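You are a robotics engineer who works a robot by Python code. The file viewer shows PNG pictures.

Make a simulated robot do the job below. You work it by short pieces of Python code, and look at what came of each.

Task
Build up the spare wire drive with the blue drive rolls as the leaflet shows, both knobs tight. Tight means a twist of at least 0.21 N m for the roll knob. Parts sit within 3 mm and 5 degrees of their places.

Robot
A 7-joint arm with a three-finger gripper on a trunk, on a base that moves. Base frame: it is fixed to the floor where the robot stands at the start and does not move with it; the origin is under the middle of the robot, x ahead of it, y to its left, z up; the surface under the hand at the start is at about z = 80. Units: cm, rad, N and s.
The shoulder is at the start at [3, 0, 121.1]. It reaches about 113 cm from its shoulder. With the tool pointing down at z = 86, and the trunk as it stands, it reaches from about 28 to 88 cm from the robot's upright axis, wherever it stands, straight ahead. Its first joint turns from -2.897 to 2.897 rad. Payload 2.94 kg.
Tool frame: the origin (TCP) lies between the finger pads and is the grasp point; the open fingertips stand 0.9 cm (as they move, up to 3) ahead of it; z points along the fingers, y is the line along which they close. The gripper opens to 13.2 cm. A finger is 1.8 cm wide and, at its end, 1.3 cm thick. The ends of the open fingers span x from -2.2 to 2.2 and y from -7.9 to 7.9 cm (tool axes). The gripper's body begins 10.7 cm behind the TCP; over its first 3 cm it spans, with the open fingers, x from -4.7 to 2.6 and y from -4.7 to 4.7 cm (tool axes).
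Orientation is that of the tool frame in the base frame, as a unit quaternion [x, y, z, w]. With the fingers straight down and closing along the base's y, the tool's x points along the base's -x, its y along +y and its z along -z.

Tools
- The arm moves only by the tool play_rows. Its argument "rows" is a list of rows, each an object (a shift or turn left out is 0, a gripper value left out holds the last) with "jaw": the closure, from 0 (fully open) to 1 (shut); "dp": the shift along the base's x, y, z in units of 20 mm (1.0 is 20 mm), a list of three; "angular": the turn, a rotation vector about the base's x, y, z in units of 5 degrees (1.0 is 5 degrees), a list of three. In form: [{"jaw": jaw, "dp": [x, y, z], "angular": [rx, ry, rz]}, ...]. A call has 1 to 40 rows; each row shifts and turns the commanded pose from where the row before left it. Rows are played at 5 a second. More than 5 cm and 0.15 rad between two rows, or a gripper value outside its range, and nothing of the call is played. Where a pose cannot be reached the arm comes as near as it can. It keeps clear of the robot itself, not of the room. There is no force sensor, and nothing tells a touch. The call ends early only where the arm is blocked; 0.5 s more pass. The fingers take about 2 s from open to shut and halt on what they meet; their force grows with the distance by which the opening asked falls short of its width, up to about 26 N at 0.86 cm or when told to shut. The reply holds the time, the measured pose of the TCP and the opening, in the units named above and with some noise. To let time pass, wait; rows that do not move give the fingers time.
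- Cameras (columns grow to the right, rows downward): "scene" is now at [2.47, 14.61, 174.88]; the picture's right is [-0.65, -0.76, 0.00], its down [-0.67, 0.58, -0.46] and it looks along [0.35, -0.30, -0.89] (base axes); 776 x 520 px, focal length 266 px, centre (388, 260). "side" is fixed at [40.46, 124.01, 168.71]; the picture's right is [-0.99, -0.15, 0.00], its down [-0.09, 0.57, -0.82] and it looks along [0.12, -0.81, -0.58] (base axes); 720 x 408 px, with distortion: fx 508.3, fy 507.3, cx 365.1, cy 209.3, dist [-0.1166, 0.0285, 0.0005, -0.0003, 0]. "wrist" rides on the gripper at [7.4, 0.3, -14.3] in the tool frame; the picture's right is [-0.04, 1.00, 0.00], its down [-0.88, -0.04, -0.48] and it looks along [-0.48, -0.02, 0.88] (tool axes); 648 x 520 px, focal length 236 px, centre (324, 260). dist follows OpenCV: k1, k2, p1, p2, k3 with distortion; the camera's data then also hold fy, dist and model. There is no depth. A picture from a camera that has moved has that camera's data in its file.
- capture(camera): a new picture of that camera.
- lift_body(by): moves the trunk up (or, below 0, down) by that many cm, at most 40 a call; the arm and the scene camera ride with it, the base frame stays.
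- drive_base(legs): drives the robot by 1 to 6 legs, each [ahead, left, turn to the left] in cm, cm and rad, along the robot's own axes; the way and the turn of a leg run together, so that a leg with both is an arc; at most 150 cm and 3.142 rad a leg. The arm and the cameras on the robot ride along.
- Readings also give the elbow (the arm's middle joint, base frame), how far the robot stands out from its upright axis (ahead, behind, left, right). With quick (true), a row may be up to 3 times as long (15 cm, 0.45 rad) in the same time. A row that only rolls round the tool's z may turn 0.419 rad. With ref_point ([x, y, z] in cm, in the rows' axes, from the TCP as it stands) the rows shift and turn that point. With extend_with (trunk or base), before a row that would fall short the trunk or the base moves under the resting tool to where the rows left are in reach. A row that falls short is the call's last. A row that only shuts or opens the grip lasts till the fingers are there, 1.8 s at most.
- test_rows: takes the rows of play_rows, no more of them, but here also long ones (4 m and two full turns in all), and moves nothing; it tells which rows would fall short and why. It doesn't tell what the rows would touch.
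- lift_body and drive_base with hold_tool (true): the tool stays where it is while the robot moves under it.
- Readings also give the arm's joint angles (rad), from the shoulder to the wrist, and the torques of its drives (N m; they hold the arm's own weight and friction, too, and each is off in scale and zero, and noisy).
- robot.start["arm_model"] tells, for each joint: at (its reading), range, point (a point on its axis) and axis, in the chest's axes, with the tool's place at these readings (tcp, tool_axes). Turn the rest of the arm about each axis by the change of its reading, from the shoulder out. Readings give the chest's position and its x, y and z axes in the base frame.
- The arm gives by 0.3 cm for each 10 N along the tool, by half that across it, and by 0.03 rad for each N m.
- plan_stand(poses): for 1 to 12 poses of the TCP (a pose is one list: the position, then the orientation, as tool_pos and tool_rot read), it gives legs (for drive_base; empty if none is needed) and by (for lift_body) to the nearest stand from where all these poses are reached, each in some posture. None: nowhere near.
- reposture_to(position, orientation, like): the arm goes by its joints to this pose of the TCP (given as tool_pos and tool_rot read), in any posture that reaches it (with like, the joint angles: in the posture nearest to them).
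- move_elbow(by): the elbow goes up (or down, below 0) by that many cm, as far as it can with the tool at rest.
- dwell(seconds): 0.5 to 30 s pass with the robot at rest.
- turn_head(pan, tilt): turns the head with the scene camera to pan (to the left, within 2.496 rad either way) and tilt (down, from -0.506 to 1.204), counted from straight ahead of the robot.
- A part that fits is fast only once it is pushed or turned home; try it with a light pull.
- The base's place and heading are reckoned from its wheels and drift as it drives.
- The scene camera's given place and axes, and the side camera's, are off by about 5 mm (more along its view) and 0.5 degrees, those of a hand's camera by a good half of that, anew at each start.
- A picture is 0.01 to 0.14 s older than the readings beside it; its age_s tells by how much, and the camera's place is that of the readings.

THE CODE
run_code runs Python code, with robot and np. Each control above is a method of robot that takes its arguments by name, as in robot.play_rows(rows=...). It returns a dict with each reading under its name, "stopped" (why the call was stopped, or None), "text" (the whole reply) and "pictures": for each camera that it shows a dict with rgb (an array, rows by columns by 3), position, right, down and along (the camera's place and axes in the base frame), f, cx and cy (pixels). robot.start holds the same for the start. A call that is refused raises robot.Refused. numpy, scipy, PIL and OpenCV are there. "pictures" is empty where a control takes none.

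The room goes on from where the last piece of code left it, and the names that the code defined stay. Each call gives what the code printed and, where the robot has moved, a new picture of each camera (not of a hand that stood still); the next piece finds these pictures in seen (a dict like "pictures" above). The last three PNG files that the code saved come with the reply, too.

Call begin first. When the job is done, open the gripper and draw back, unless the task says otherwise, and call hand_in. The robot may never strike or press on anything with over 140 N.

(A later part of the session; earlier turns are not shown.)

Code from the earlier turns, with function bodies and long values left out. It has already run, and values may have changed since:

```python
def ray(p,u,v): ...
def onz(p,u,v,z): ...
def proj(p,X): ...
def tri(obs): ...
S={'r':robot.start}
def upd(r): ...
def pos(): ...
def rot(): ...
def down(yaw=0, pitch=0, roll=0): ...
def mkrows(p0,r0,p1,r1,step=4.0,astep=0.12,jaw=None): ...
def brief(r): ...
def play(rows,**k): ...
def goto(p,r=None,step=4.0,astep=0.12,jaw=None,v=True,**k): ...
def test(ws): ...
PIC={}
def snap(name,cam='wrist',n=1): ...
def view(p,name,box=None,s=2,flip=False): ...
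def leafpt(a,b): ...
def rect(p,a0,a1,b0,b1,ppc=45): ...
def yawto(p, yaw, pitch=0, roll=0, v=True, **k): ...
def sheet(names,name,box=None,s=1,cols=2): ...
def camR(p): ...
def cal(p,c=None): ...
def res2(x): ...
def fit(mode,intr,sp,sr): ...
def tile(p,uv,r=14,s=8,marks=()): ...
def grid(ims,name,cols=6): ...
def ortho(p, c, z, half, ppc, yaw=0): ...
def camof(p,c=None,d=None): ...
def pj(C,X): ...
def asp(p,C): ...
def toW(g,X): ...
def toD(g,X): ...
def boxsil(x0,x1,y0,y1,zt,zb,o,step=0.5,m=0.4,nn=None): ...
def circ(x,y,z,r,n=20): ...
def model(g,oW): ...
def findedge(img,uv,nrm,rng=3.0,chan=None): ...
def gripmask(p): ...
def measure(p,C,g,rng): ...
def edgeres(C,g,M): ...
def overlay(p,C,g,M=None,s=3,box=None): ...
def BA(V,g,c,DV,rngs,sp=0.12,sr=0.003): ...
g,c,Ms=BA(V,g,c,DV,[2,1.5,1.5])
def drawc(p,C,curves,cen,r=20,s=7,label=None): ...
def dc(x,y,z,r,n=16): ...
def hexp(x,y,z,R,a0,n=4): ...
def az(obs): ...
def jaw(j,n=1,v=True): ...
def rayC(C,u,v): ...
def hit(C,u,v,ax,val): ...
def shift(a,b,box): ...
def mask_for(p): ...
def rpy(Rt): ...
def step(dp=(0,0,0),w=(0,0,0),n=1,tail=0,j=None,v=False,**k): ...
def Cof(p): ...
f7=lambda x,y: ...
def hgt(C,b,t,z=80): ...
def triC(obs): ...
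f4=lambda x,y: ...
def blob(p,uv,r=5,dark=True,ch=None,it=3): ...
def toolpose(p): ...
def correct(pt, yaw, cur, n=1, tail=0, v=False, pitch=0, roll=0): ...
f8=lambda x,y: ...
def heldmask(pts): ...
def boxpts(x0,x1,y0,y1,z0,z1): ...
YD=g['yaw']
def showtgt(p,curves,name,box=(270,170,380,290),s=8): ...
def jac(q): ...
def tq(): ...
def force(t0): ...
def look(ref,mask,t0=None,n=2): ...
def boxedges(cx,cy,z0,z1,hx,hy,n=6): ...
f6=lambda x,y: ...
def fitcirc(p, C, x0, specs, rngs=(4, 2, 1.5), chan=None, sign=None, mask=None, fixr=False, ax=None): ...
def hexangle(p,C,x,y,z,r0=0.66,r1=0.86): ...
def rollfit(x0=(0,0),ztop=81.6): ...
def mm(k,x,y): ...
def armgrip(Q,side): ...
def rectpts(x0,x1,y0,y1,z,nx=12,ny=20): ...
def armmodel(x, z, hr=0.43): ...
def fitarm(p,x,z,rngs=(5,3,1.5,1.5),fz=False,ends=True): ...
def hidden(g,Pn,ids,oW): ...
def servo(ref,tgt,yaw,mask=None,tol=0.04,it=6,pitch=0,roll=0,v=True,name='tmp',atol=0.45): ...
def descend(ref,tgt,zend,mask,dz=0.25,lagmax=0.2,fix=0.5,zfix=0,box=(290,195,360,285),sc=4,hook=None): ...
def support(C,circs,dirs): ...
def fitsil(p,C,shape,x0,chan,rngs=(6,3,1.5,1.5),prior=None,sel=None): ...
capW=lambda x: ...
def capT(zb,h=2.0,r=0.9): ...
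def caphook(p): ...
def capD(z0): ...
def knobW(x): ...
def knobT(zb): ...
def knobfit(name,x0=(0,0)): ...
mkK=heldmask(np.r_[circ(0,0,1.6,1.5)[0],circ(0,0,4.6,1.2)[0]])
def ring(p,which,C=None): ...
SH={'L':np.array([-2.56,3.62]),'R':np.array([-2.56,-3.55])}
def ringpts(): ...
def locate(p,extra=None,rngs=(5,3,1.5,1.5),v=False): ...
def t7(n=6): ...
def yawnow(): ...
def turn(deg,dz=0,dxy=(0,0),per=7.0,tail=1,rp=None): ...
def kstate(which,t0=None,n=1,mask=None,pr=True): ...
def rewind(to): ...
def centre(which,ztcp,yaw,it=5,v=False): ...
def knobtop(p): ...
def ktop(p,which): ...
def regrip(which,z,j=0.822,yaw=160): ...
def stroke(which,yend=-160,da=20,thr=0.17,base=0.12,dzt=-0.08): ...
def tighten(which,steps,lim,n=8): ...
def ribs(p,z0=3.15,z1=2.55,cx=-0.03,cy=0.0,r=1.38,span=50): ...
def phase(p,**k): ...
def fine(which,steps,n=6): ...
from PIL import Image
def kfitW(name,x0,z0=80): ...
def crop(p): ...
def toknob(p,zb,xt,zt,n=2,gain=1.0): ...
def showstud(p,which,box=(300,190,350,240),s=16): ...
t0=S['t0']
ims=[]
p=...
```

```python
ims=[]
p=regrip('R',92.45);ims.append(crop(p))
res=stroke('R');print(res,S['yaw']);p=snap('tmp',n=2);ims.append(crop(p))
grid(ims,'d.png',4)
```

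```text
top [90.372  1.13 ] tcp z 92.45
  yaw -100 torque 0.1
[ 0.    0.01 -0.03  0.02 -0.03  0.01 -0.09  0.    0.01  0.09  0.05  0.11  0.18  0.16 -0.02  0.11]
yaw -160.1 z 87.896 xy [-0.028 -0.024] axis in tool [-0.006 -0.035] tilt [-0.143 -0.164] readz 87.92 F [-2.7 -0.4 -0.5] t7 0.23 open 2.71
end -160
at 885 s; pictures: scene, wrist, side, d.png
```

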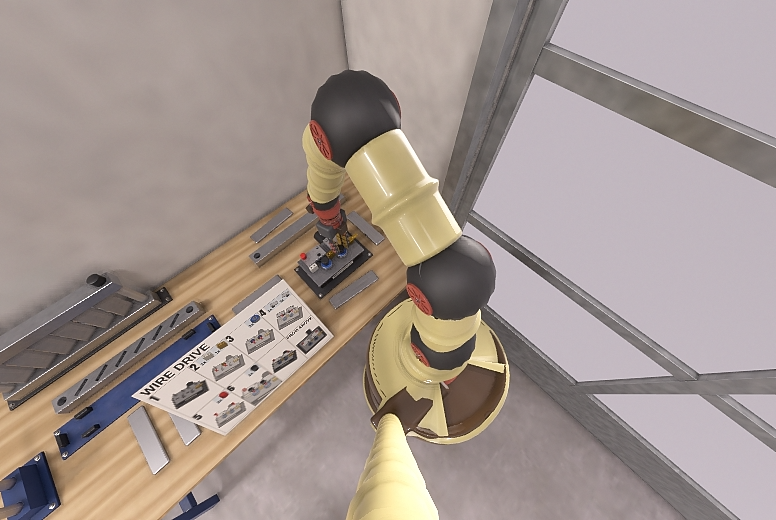

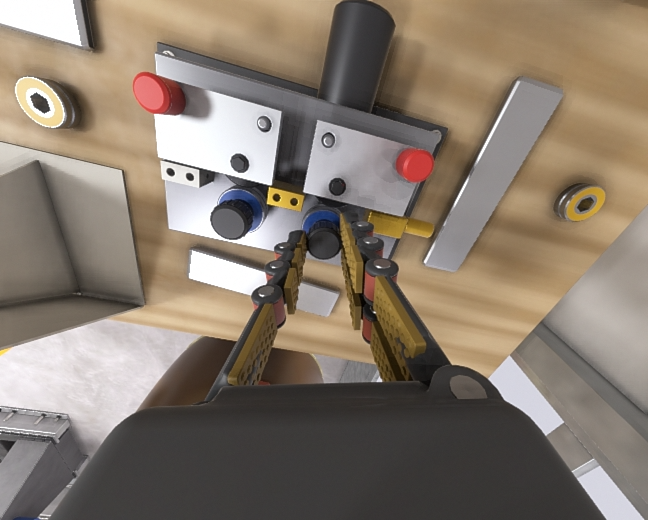

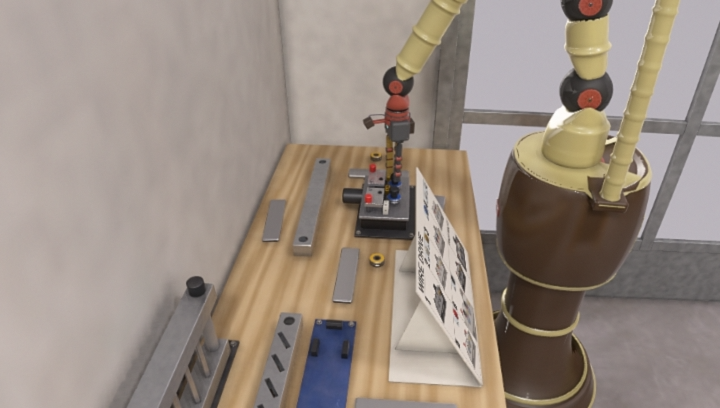

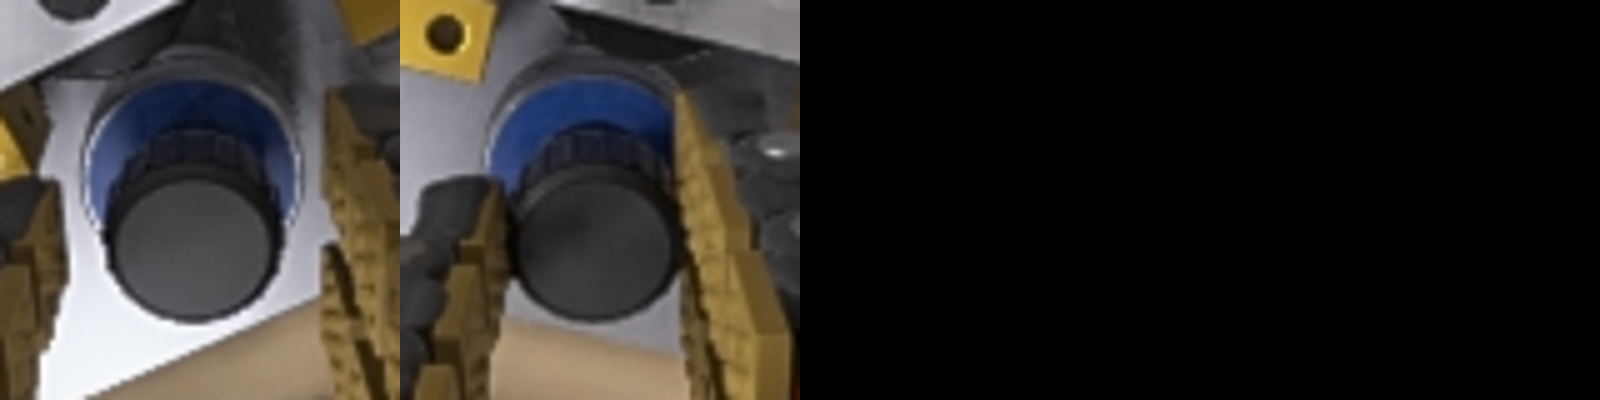

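```python
jaw(0.69,1,v=False);rewind(120);jaw(0.735,1,v=False)
p=centre('R',92.05,120,v=True);p=snap('tmp',n=4);locate(p,mkK);print('top',ktop(p,'R'))
m,s_=t7(10);b7=m[6];S['t0']=m;print('baseline',b7,s_)
jaw(1.0,3);ims=[]
fine('R',[0.01,8,8,8,8],n=3)
```

```text
err [ 0.033 -0.005  0.394] ang [ 1.289  0.292 -0.517] n 161
 err [ 0.023 -0.025  0.051] ang [ 0.282  0.078 -0.442] n 158
top [90.256  1.141]
baseline 0.11800000000000002 0.007483314773547881
t 898.3 pos [50.58, -2.61, 92.09] rpy [  0.79   0.46 119.59] open 2.73 q [0.049, 0.187, 0.73, 1.738, -0.026, 0.487, -2.114] tq [-1.05, -22.85, -21.5, -8.84, -0.01, -0.48, 0.08] 
cmd 119.99 vis 119.51 q7 -2.117 first -0.06 mean -0.031 max 0.01 ribs (-1.6, 46) open 2.73
cmd 111.99 vis 112.28 q7 -1.984 first 0.24 mean 0.132 max 0.18 ribs (-0.6, 40) open 2.73
cmd 103.99 vis 104.10 q7 -1.859 first 0.28 mean 0.145 max 0.20 ribs (-1.7, 25) open 2.73
cmd 95.99 vis 96.15 q7 -1.723 first 0.22 mean 0.122 max 0.19 ribs (-2.6, 18) open 2.73
cmd 87.99 vis 87.89 q7 -1.590 first 0.30 mean 0.142 max 0.15 ribs (-5.7, 34) open 2.73
at 910 s; pictures: scene, wrist, side
```

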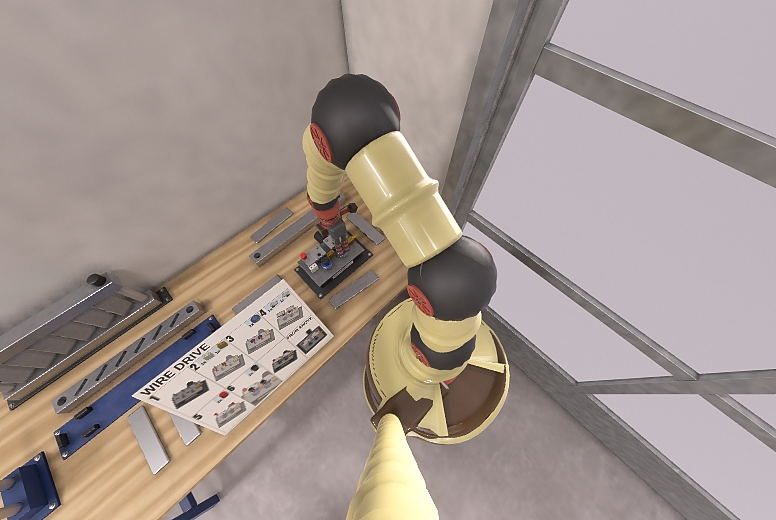

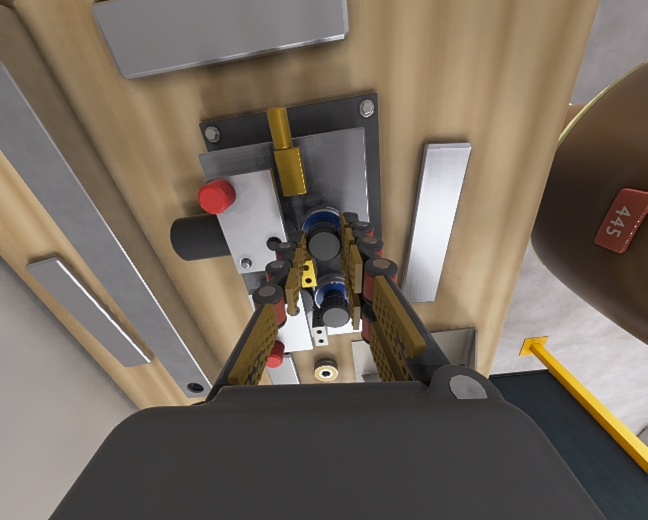

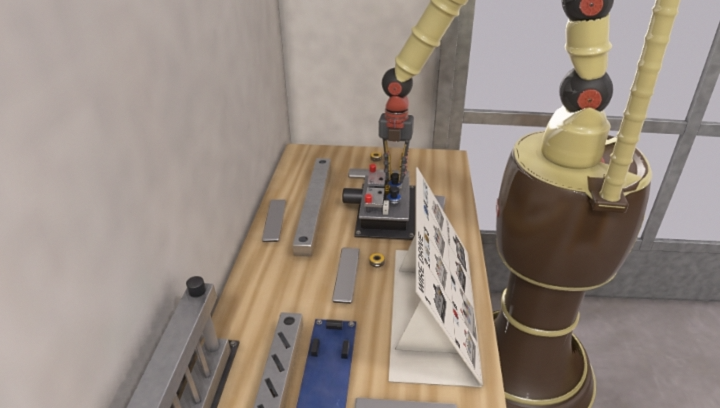

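```python
fine('R',[8,8,8,8],n=3)
print(force(S['t0']).round(1))
```

```text
cmd 79.99 vis 79.91 q7 -1.445 first 0.32 mean 0.175 max 0.22 ribs (-4.5, 40) open 2.73
cmd 71.99 vis 72.17 q7 -1.302 first 0.24 mean 0.165 max 0.20 ribs (-9.5, 45) open 2.73
cmd 63.99 vis 63.99 q7 -1.162 first 0.14 mean 0.179 max 0.25 ribs (5.7, 27) open 2.73
cmd 55.99 vis 56.04 q7 -1.030 first 0.32 mean 0.159 max 0.21 ribs (-0.5, 13) open 2.68
[-2.  -0.1 -1.9]
at 921 s; pictures: scene, wrist, side
```

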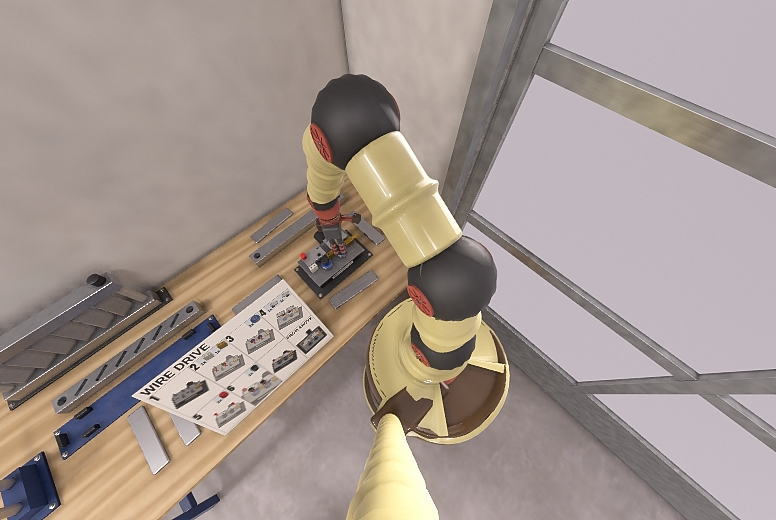

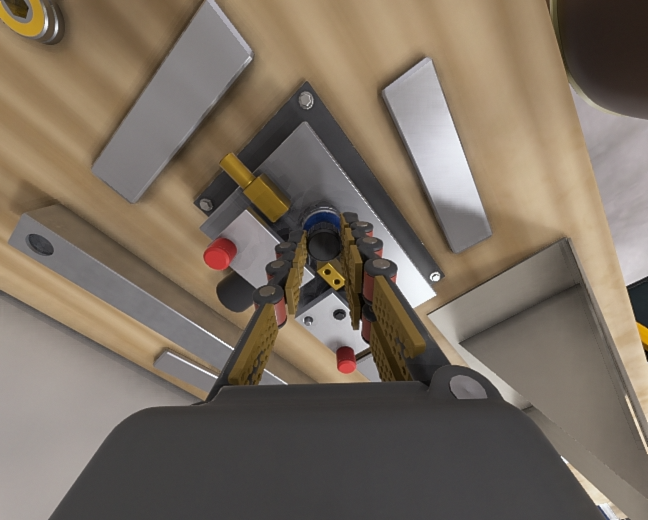

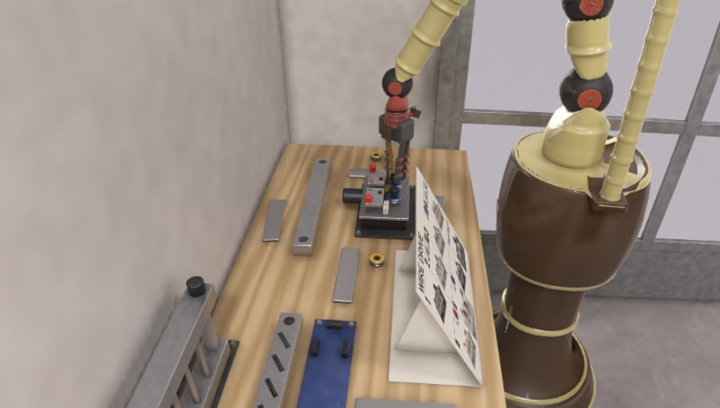

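```python
jaw(0.72,2,v=False);rewind(130)
fr=[]
for i in range(4):
    r=turn(-8,per=2.5,tail=0);fr.append(round(tq()[6]-b7,2))
print('free first',fr,S['yaw'])
rewind(120);p=centre('R',92.0,120,v=True);p=snap('tR0',n=6);locate(p,mkK);print('top',ktop(p,'R'),'ribs',phase(p,z0=3.55,z1=2.65),rpy(p['Tt'][1]))
view(p,'w.png',(285,195,365,275),10)
```

```text
free first [np.float64(-0.01), np.float64(0.04), np.float64(0.0), np.float64(-0.07)] 98
 err [-0.117 -0.082  0.085] ang [ 0.957  0.552 -0.185] n 160
 err [-0.003  0.076  0.098] ang [ 0.289  0.147 -0.187] n 158
 err [ 0.005 -0.006 -0.007] ang [ 0.445  0.099 -0.176] n 158
top [90.276  1.142] ribs (4.1, 40) [ -0.129  -0.412 119.829]
at 930 s; pictures: scene, wrist, side, w.png
```

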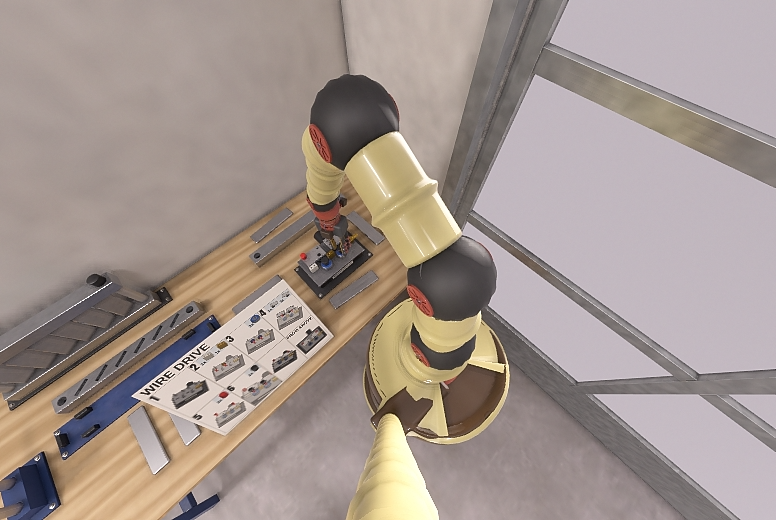

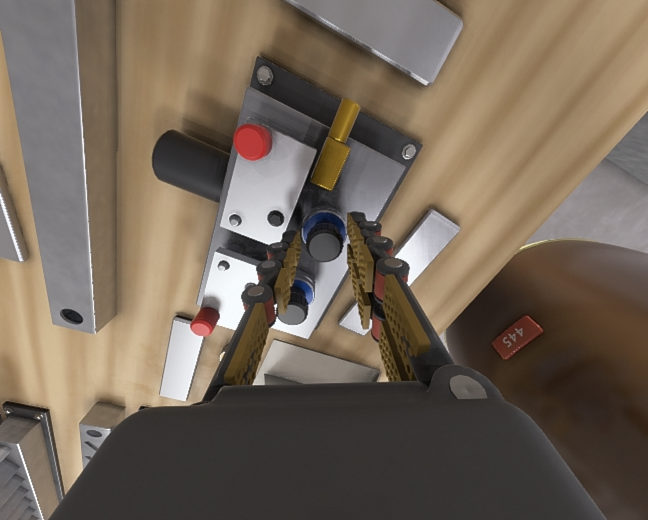

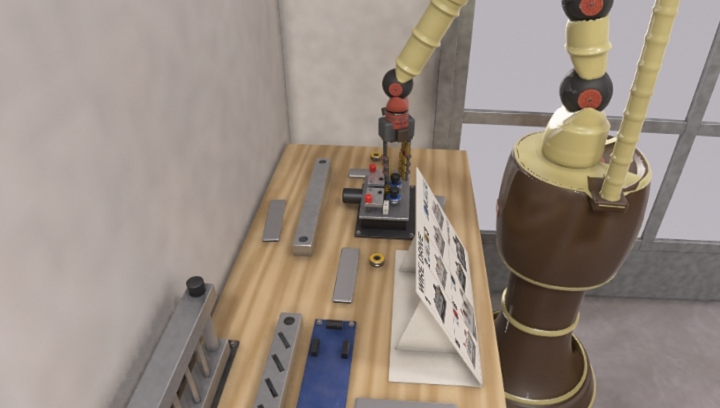

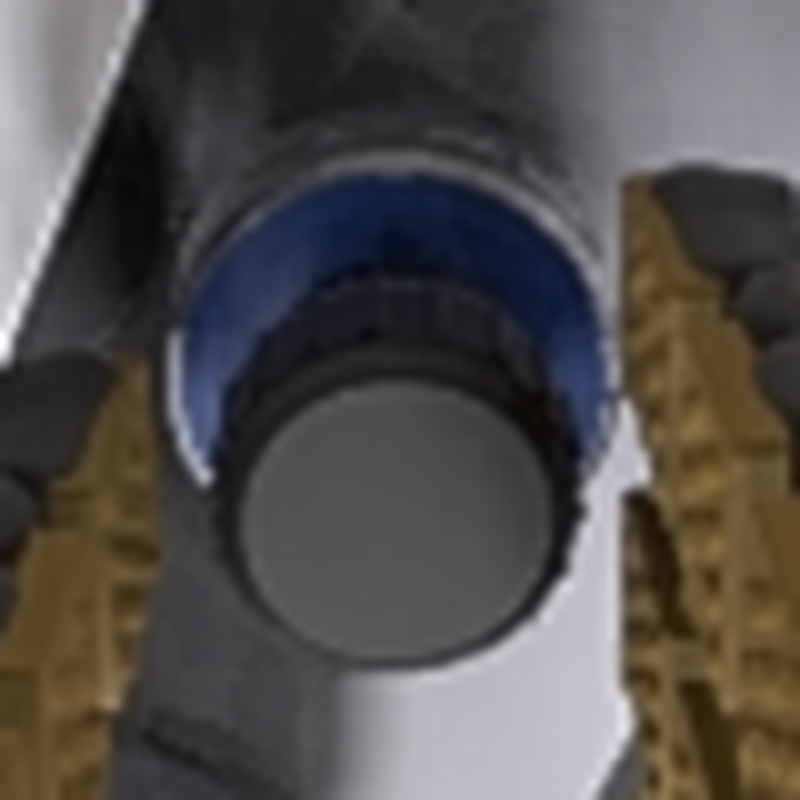

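```python
def twist(which,steps,per):
    S['t0']=t7(3)[0];jaw(1.0,3,v=False);fr=[]
    for d in steps:
        r=turn(-d,per=per,tail=0);fr.append(round(float(tq()[6]-b7),2))
    print('first',fr,'mean',np.mean(fr[1:]).round(3),'F',force(S['t0']).round(1),'open',S['r']['opening'])
    jaw(0.72,2,v=False);rewind(120);p=centre(which,92.0,120);p=snap('tmp',n=6);locate(p,mkK)
    print('top',ktop(p,which),'ribs',phase(p,z0=3.55,z1=2.65),rpy(p['Tt'][1]));return p
p=twist('R',[8]*7,4)
grid([crop(PIC['tR0']),crop(p)],'d.png',2)
```

```text
first [0.37, 0.38, 0.41, 0.47, 0.47, 0.34, 0.31] mean 0.397 F [-0.8  0.2 -1.6] open 2.7
top [90.325  1.136] ribs (6.4, 23) [ -0.216  -0.128 119.769]
at 942 s; pictures: scene, wrist, side, d.png
```

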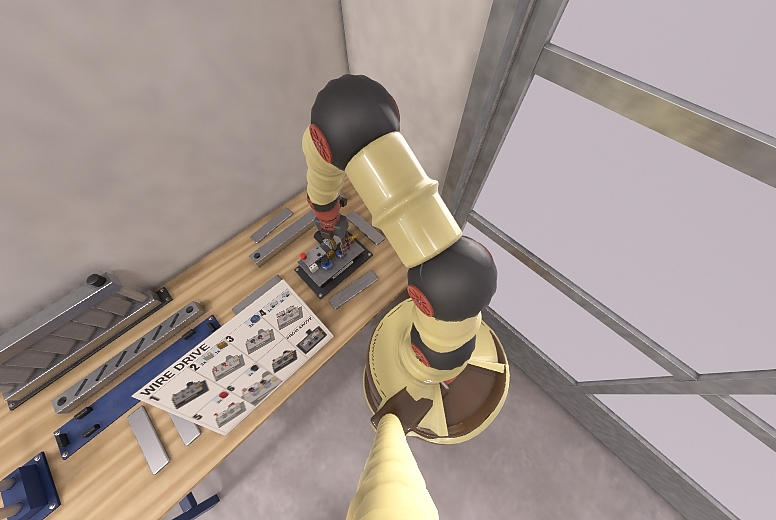

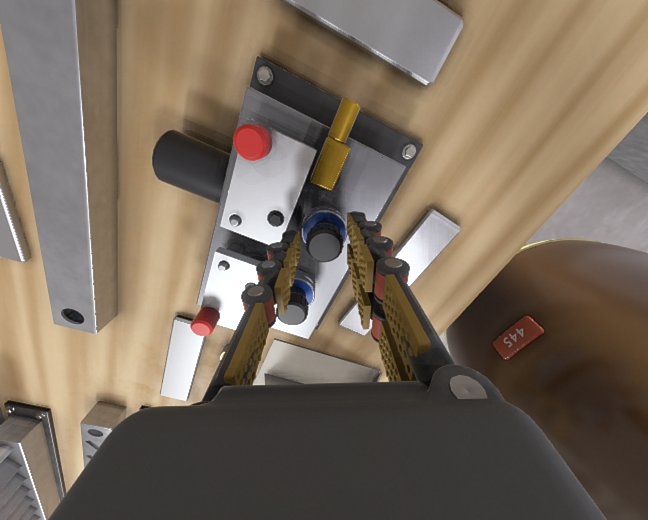

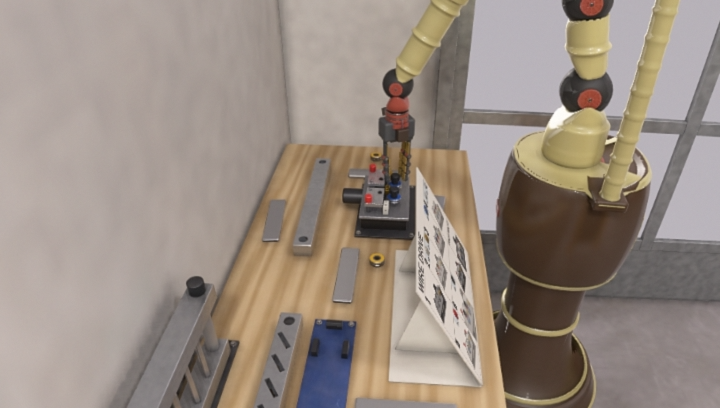

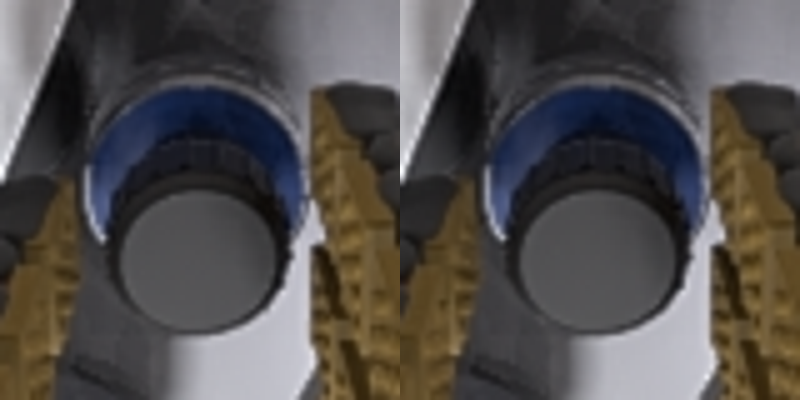

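```python
step((0,0,4.5),n=3,tail=1)
W=toW(g,np.r_[SH['L'],0])[0]
goto((W[0],W[1],96.5),down(120,0),step=2);S['yaw']=120
p=centre('L',94.2,120,v=True)
p=centre('L',92.05,120,v=True);p=snap('tL0',n=6);locate(p,mkK);print('top',ktop(p,'L'),'ribs',phase(p,z0=3.55,z1=2.65),rpy(p['Tt'][1]))
m,s_=t7(8);b7=m[6];print(b7)
p=twist('L',[8]*5,4)
grid([crop(PIC['tL0']),crop(p)],'d.png',2)
```

```text
t 944.7 pos [50.17, 4.29, 96.34] rpy [  0.16  -0.04 119.9 ] open 3.66 q [-0.089, 0.115, 0.691, 1.775, -0.002, 0.56, -2.002] tq [-0.06, -21.31, -20.61, -8.62, 0.0, 0.15, 0.12] 
 err [ 0.01  -0.188  2.103] ang [-0.223  0.217 -0.022] n 151
 err [ 0.071 -0.114 -0.04 ] ang [ 0.007  0.211 -0.001] n 144
 err [ 0.058 -0.029 -0.001] ang [-0.009  0.211  0.004] n 144
 err [0.021 0.057 0.034] ang [-0.034  0.22  -0.02 ] n 144
 err [-0.02   0.003  0.09 ] ang [0.017 0.189 0.008] n 146
 err [-0.018  0.002  2.241] ang [0.024 0.197 0.006] n 146
 err [-0.004 -0.063 -0.114] ang [ 0.03   0.233 -0.006] n 133
 err [ 0.069 -0.041  0.033] ang [-0.029  0.203 -0.021] n 136
 err [ 0.008  0.055 -0.022] ang [-0.028  0.214  0.008] n 134
 err [ 0.01   0.044 -0.019] ang [-0.023  0.23  -0.009] n 134
top [90.326  1.136] ribs (-5.2, 26) [  0.199  -0.096 120.001]
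0.11875
first [0.26, 0.27, 0.39, 0.27, 0.4] mean 0.332 F [ 2.5  0.5 -1.5] open 2.7
top [90.332  1.136] ribs (-5.3, 30) [  0.37   -0.142 119.876]
at 965 s; pictures: scene, wrist, side, d.png
```

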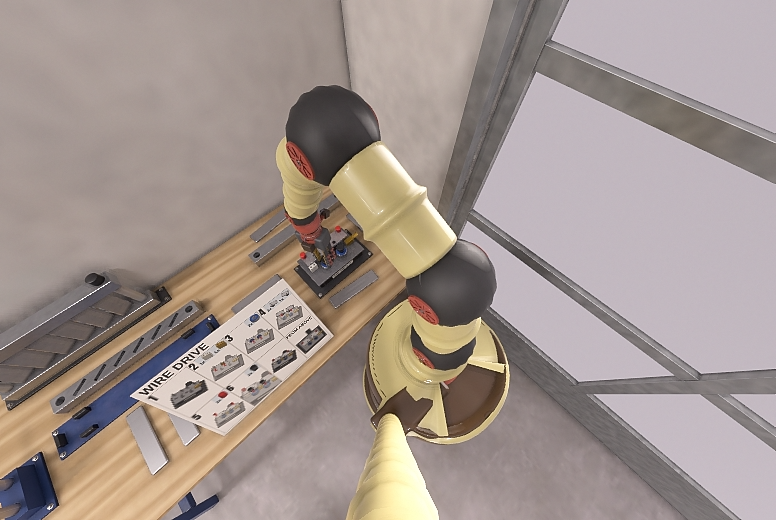

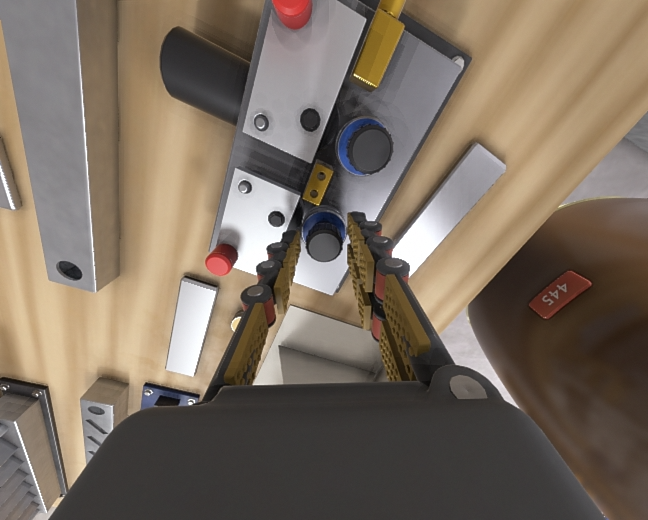

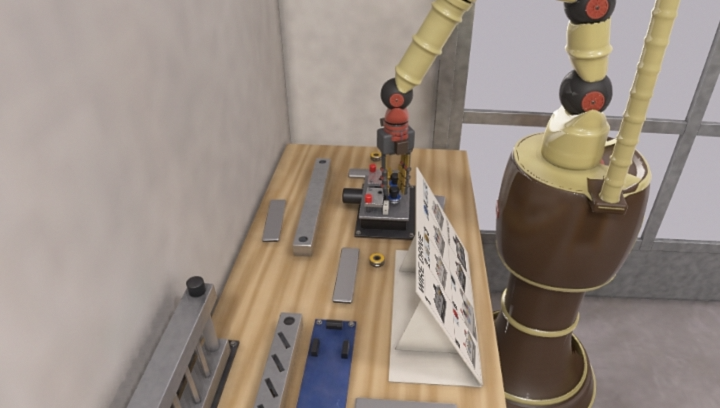

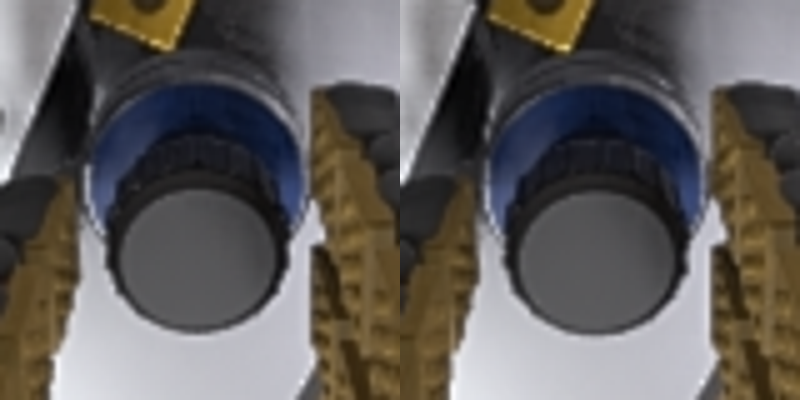

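```python
step((0,0,6),n=4,tail=1)
yawto((52,-2,102),YD,0,jaw=0.3)
for k,p in PIC.items():
    if 'tr' in p and (k[0] in 'AL' or abs(p['tr'].apply([0,0,1])[2])<0.97): print(k,p['tp'],rpy(p['tr'].as_matrix()))
p=snap('fin1',n=4);view(p,'w.png',s=2,flip=True)
```

```text
t 970.9 pos [51.89, -1.87, 101.98] rpy [-0.11  0.23  4.01] open 9.26 q [0.038, 0.063, 0.621, 1.758, -0.005, 0.7, -0.105] tq [-0.89, -20.37, -20.87, -9.79, -0.03, -0.06, 0.15] 
leaf0 [ 24.8   35.72 112.15] [ -0.055 -24.958   0.247]
L1 [ 36.51  43.4  104.62] [ -0.169 -34.58    4.015]
L2 [ 38.24  26.46 105.92] [  0.014 -35.529   4.086]
L3 [32.23 26.06 95.57] [  0.281 -35.427   3.64 ]
L4 [30.87 47.69 95.73] [ -0.073 -34.473   4.105]
L5 [ 36.32  51.23 106.18] [ -0.094 -34.945   4.116]
D2 [54.15 -0.19 96.97] [  0.115 -20.172   3.938]
W1 [54.19  6.14 96.05] [  0.276 -24.606   3.575]
A1 [50.17  4.51 96.35] [-0.084 -0.078 93.81 ]
A2 [56.29 -4.13 96.72] [0.241 0.336 3.785]
A3 [55.69  6.44 97.65] [-0.125 -0.34   3.437]
A4 [57.87 -6.75 98.13] [-0.099  0.462  3.784]
A5 [59.91  1.63 97.  ] [  0.041 -20.057   3.718]
A6 [60.1   1.51 96.91] [-0.015 14.72   3.466]
at 971 s; pictures: scene, wrist, side, w.png
```

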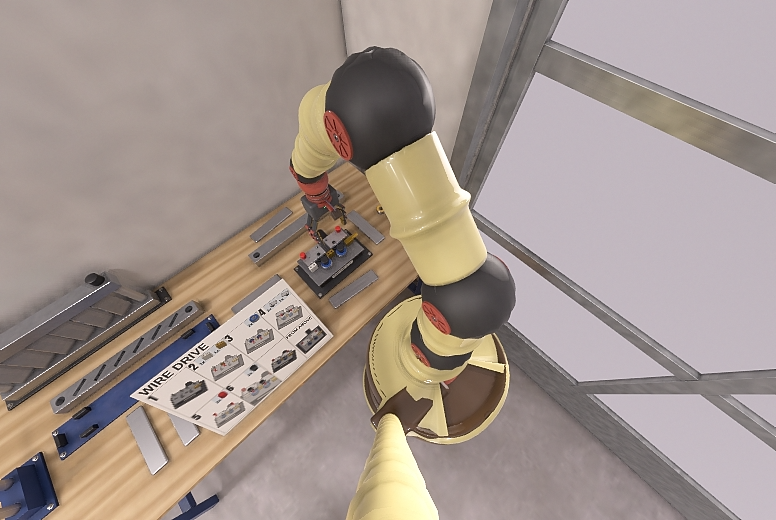

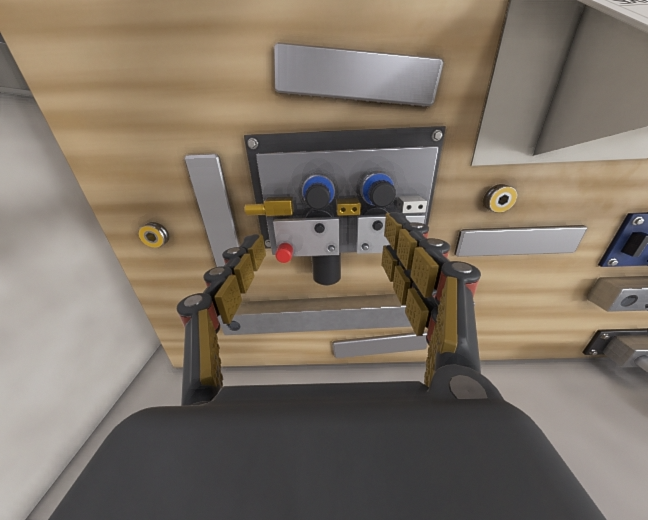

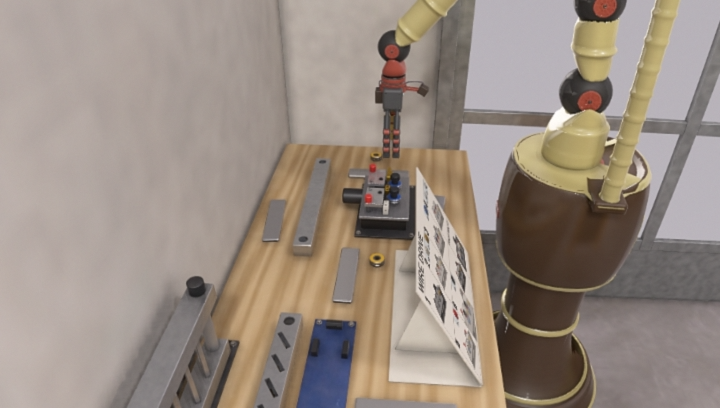

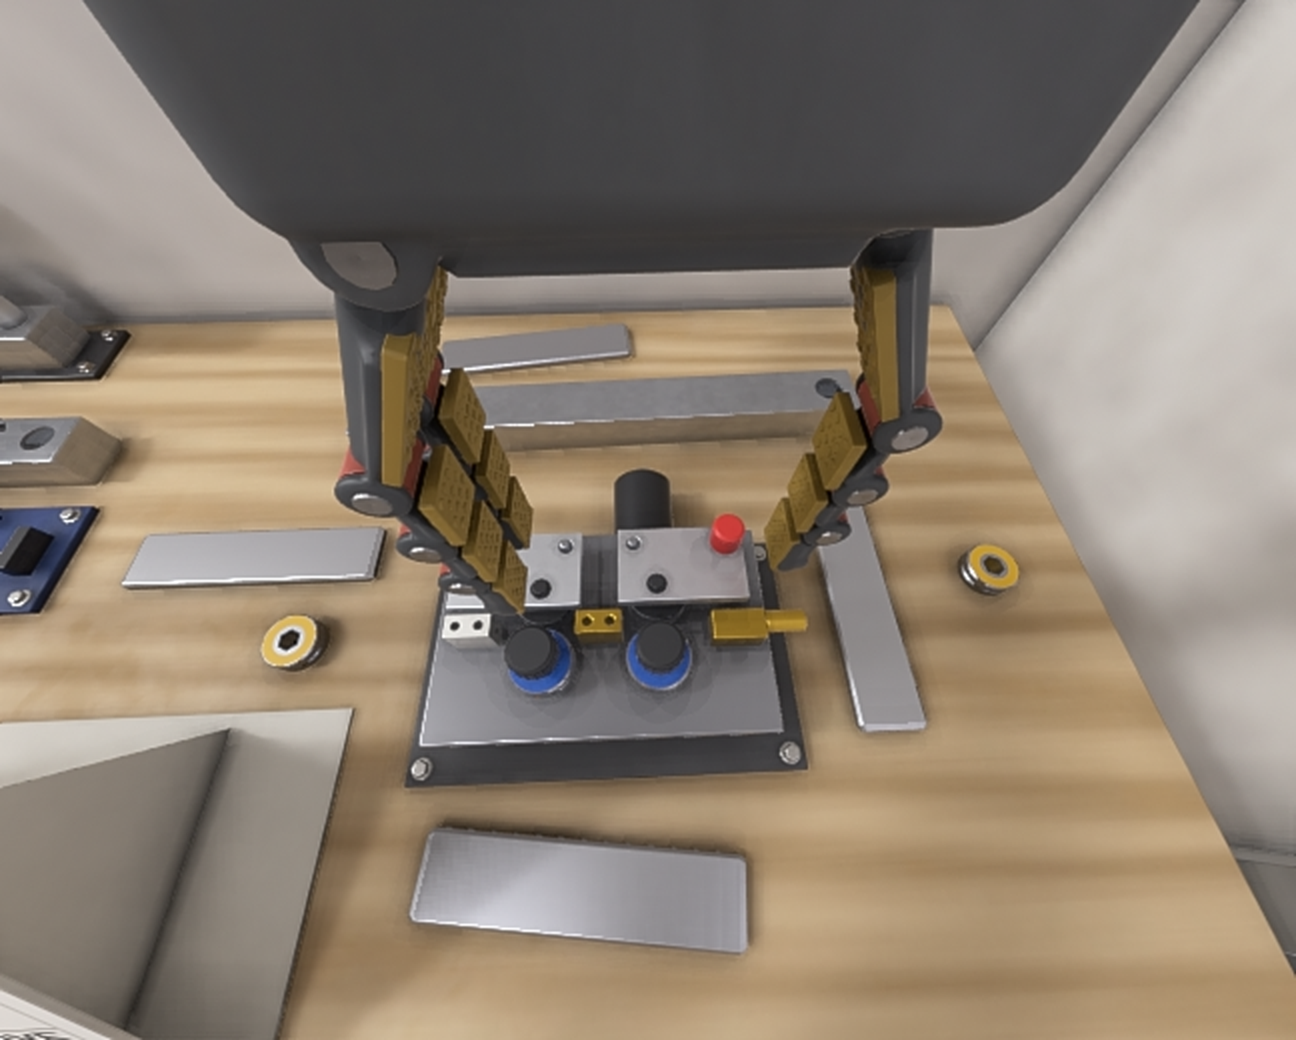

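```python
R=down(YD,30)
test([((53,0.5,100),R),((52,0.8,96.8),R)])
goto((53,0.5,100),R,step=2,astep=0.08,jaw=0.0)
goto((52,0.8,96.8),R,step=1.5)
p=snap('fin2',n=6);view(p,'w.png',(170,60,480,300),4.5,flip=True)
view(PIC['L3'],'l3.png',s=2,flip=True)
view(PIC['L2'],'l2.png',s=2,flip=True)
```

```text
every row is in reach
t 972.7 pos [52.91, 0.33, 99.97] rpy [ -0.25 -30.51   3.51] open 13.16 q [0.012, -0.401, 1.15, 1.801, 0.506, 0.068, -0.567] tq [-1.07, -12.31, -23.25, -10.52, 0.12, -0.99, 0.2] 
t 973.8 pos [52.16, 0.75, 96.93] rpy [  0.06 -29.8    3.78] open 13.16 q [0.005, -0.483, 1.333, 1.707, 0.553, 0.07, -0.613] tq [-1.1, -12.07, -22.36, -9.84, 0.02, -1.03, 0.22]
at 974 s; pictures: scene, wrist, side, w.png, l3.png, l2.png
```

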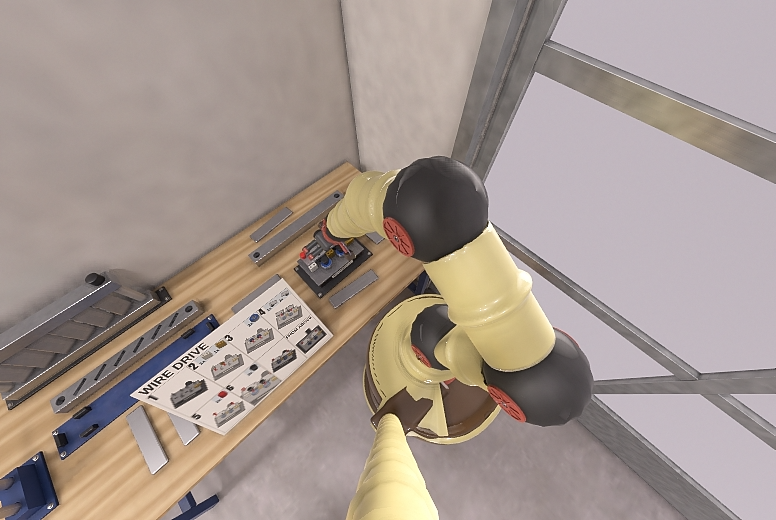

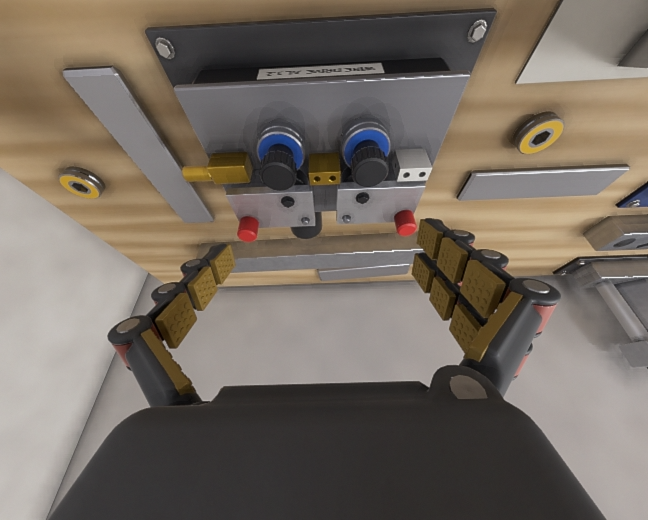

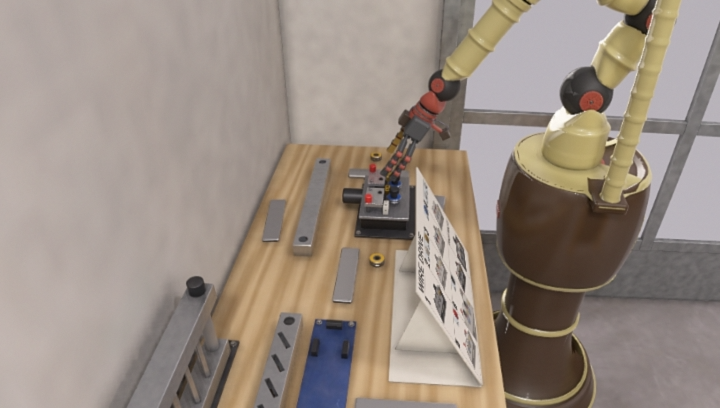

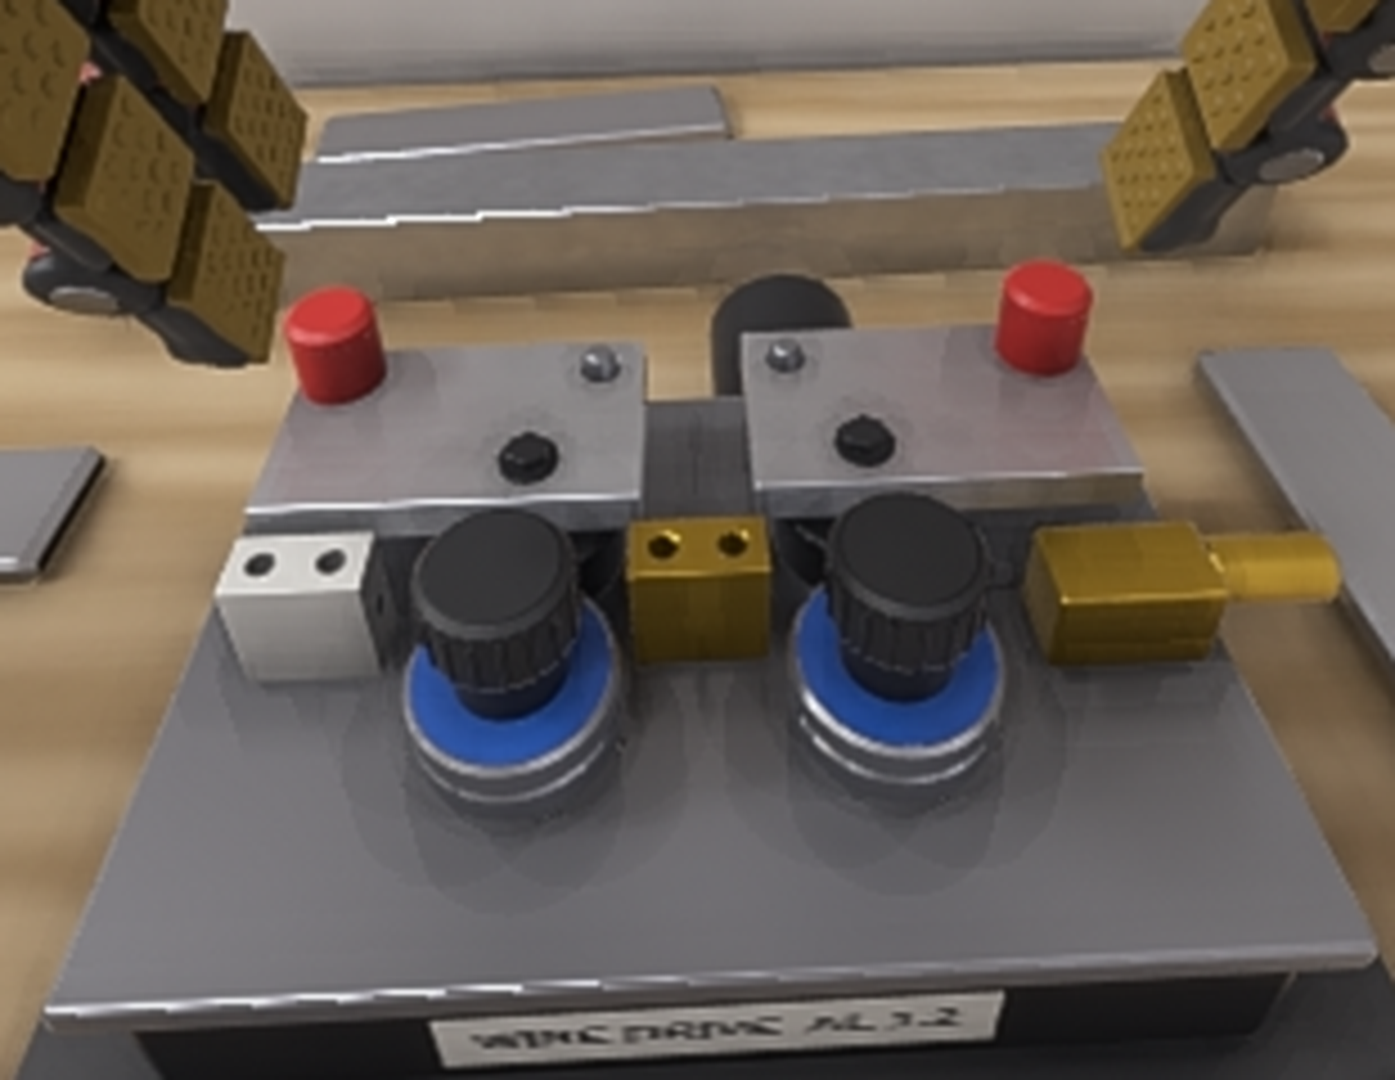

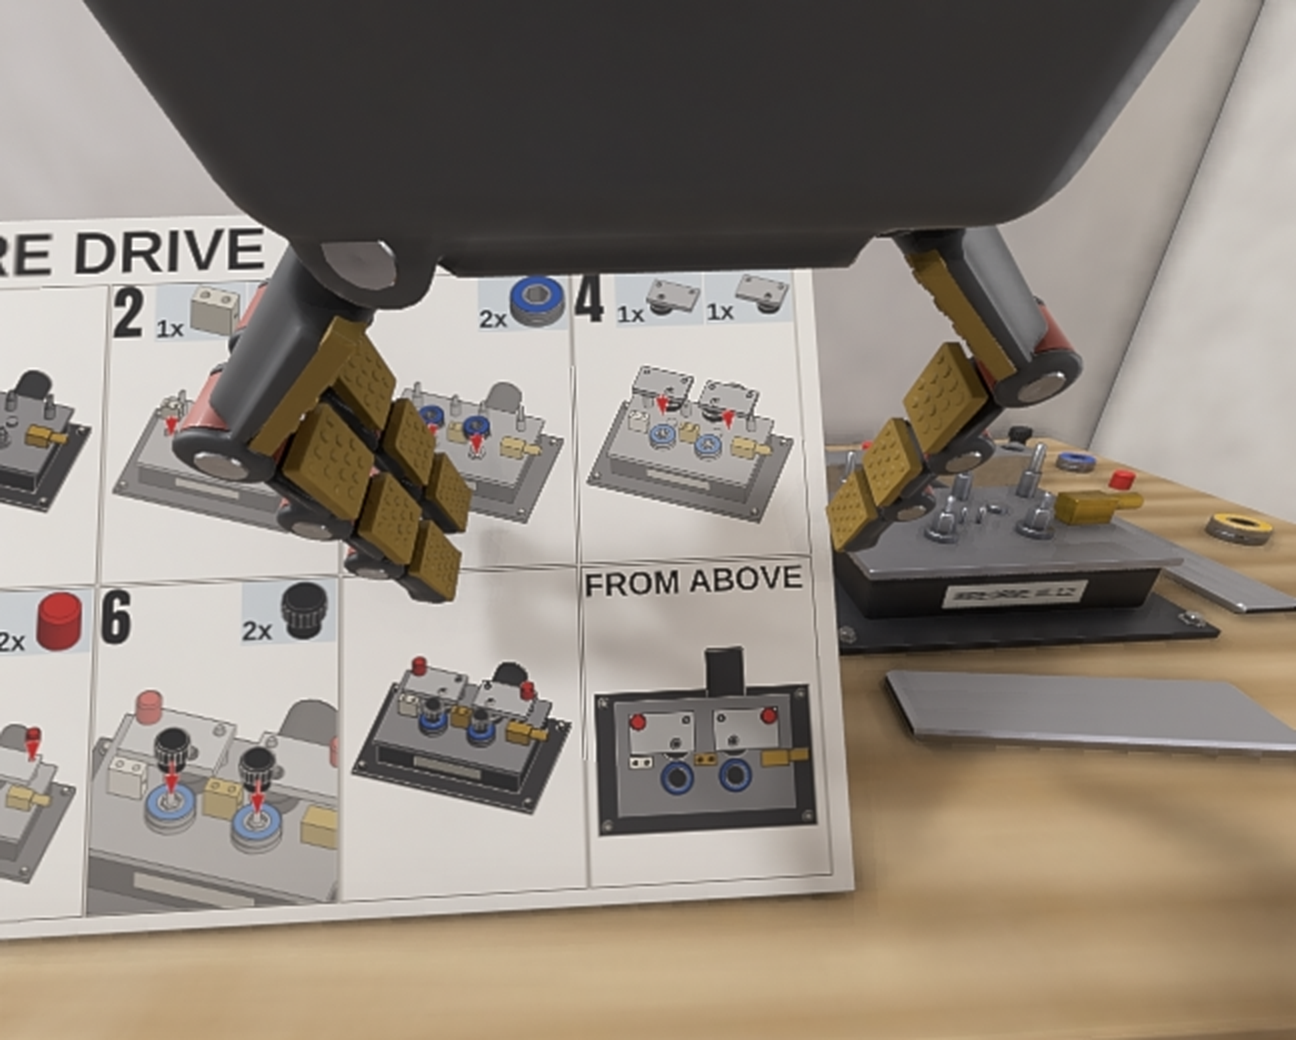

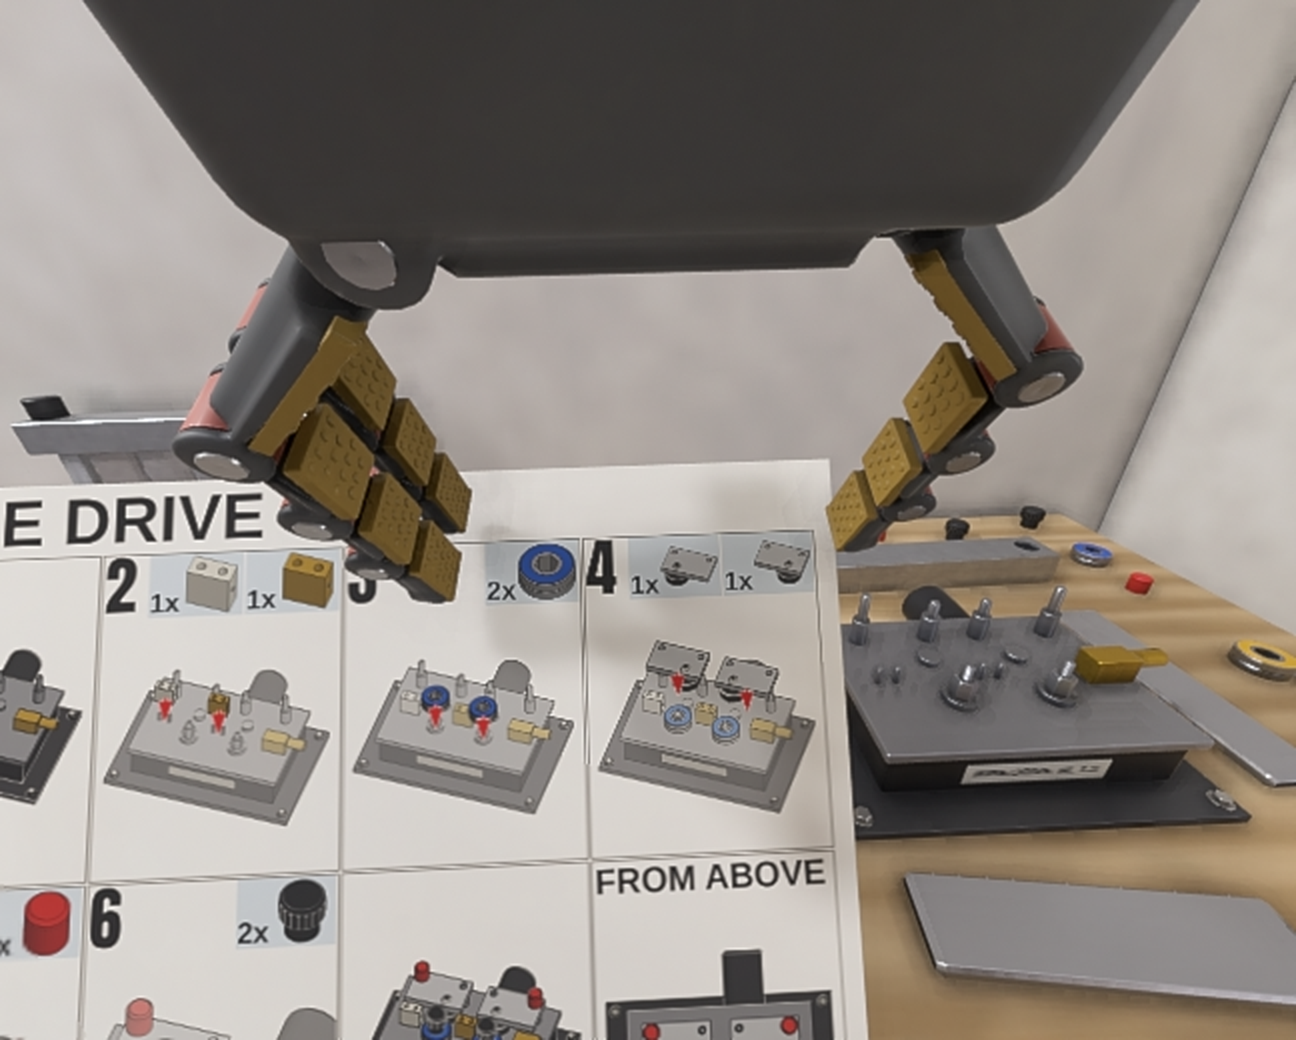

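```python
goto((53,0,102),R,step=2)
goto((55,-4,114),down(YD,0),step=3,astep=0.08)
r=upd(robot.dwell(seconds=2));brief(r)
p=snap('fin3',n=3);view(p,'w.png',(160,60,500,300),4,flip=True)
a=robot.start['pictures']['side']['rgb'];b=robot.capture(camera='side')['pictures']['side']['rgb']
Image.fromarray(np.hstack([a[100:408,60:520],b[100:408,60:520]])).resize((1840,616),Image.LANCZOS).save('cmp.png')
```

```text
t 974.8 pos [52.8, 0.19, 101.96] rpy [  0.06 -29.8    3.78] open 13.16 q [0.024, -0.387, 1.068, 1.843, 0.452, 0.108, -0.527] tq [-1.28, -13.09, -21.75, -10.66, 0.1, -1.1, 0.22] 
t 976.7 pos [55.07, -4.21, 113.95] rpy [0.   0.   3.55] open 13.16 q [0.084, 0.014, 0.532, 1.637, 0.002, 0.955, -0.147] tq [-1.15, -20.8, -21.68, -11.98, 0.02, -0.08, 0.16] 
t 978.7 pos [55.11, -4.2, 113.91] rpy [-0.11  0.    3.55] open 13.16 q [0.082, 0.014, 0.532, 1.635, 0.002, 0.955, -0.147] tq [-0.76, -20.69, -21.97, -12.16, 0.11, 0.02, 0.11]
at 979 s; pictures: scene, wrist, side, w.png, cmp.png
```

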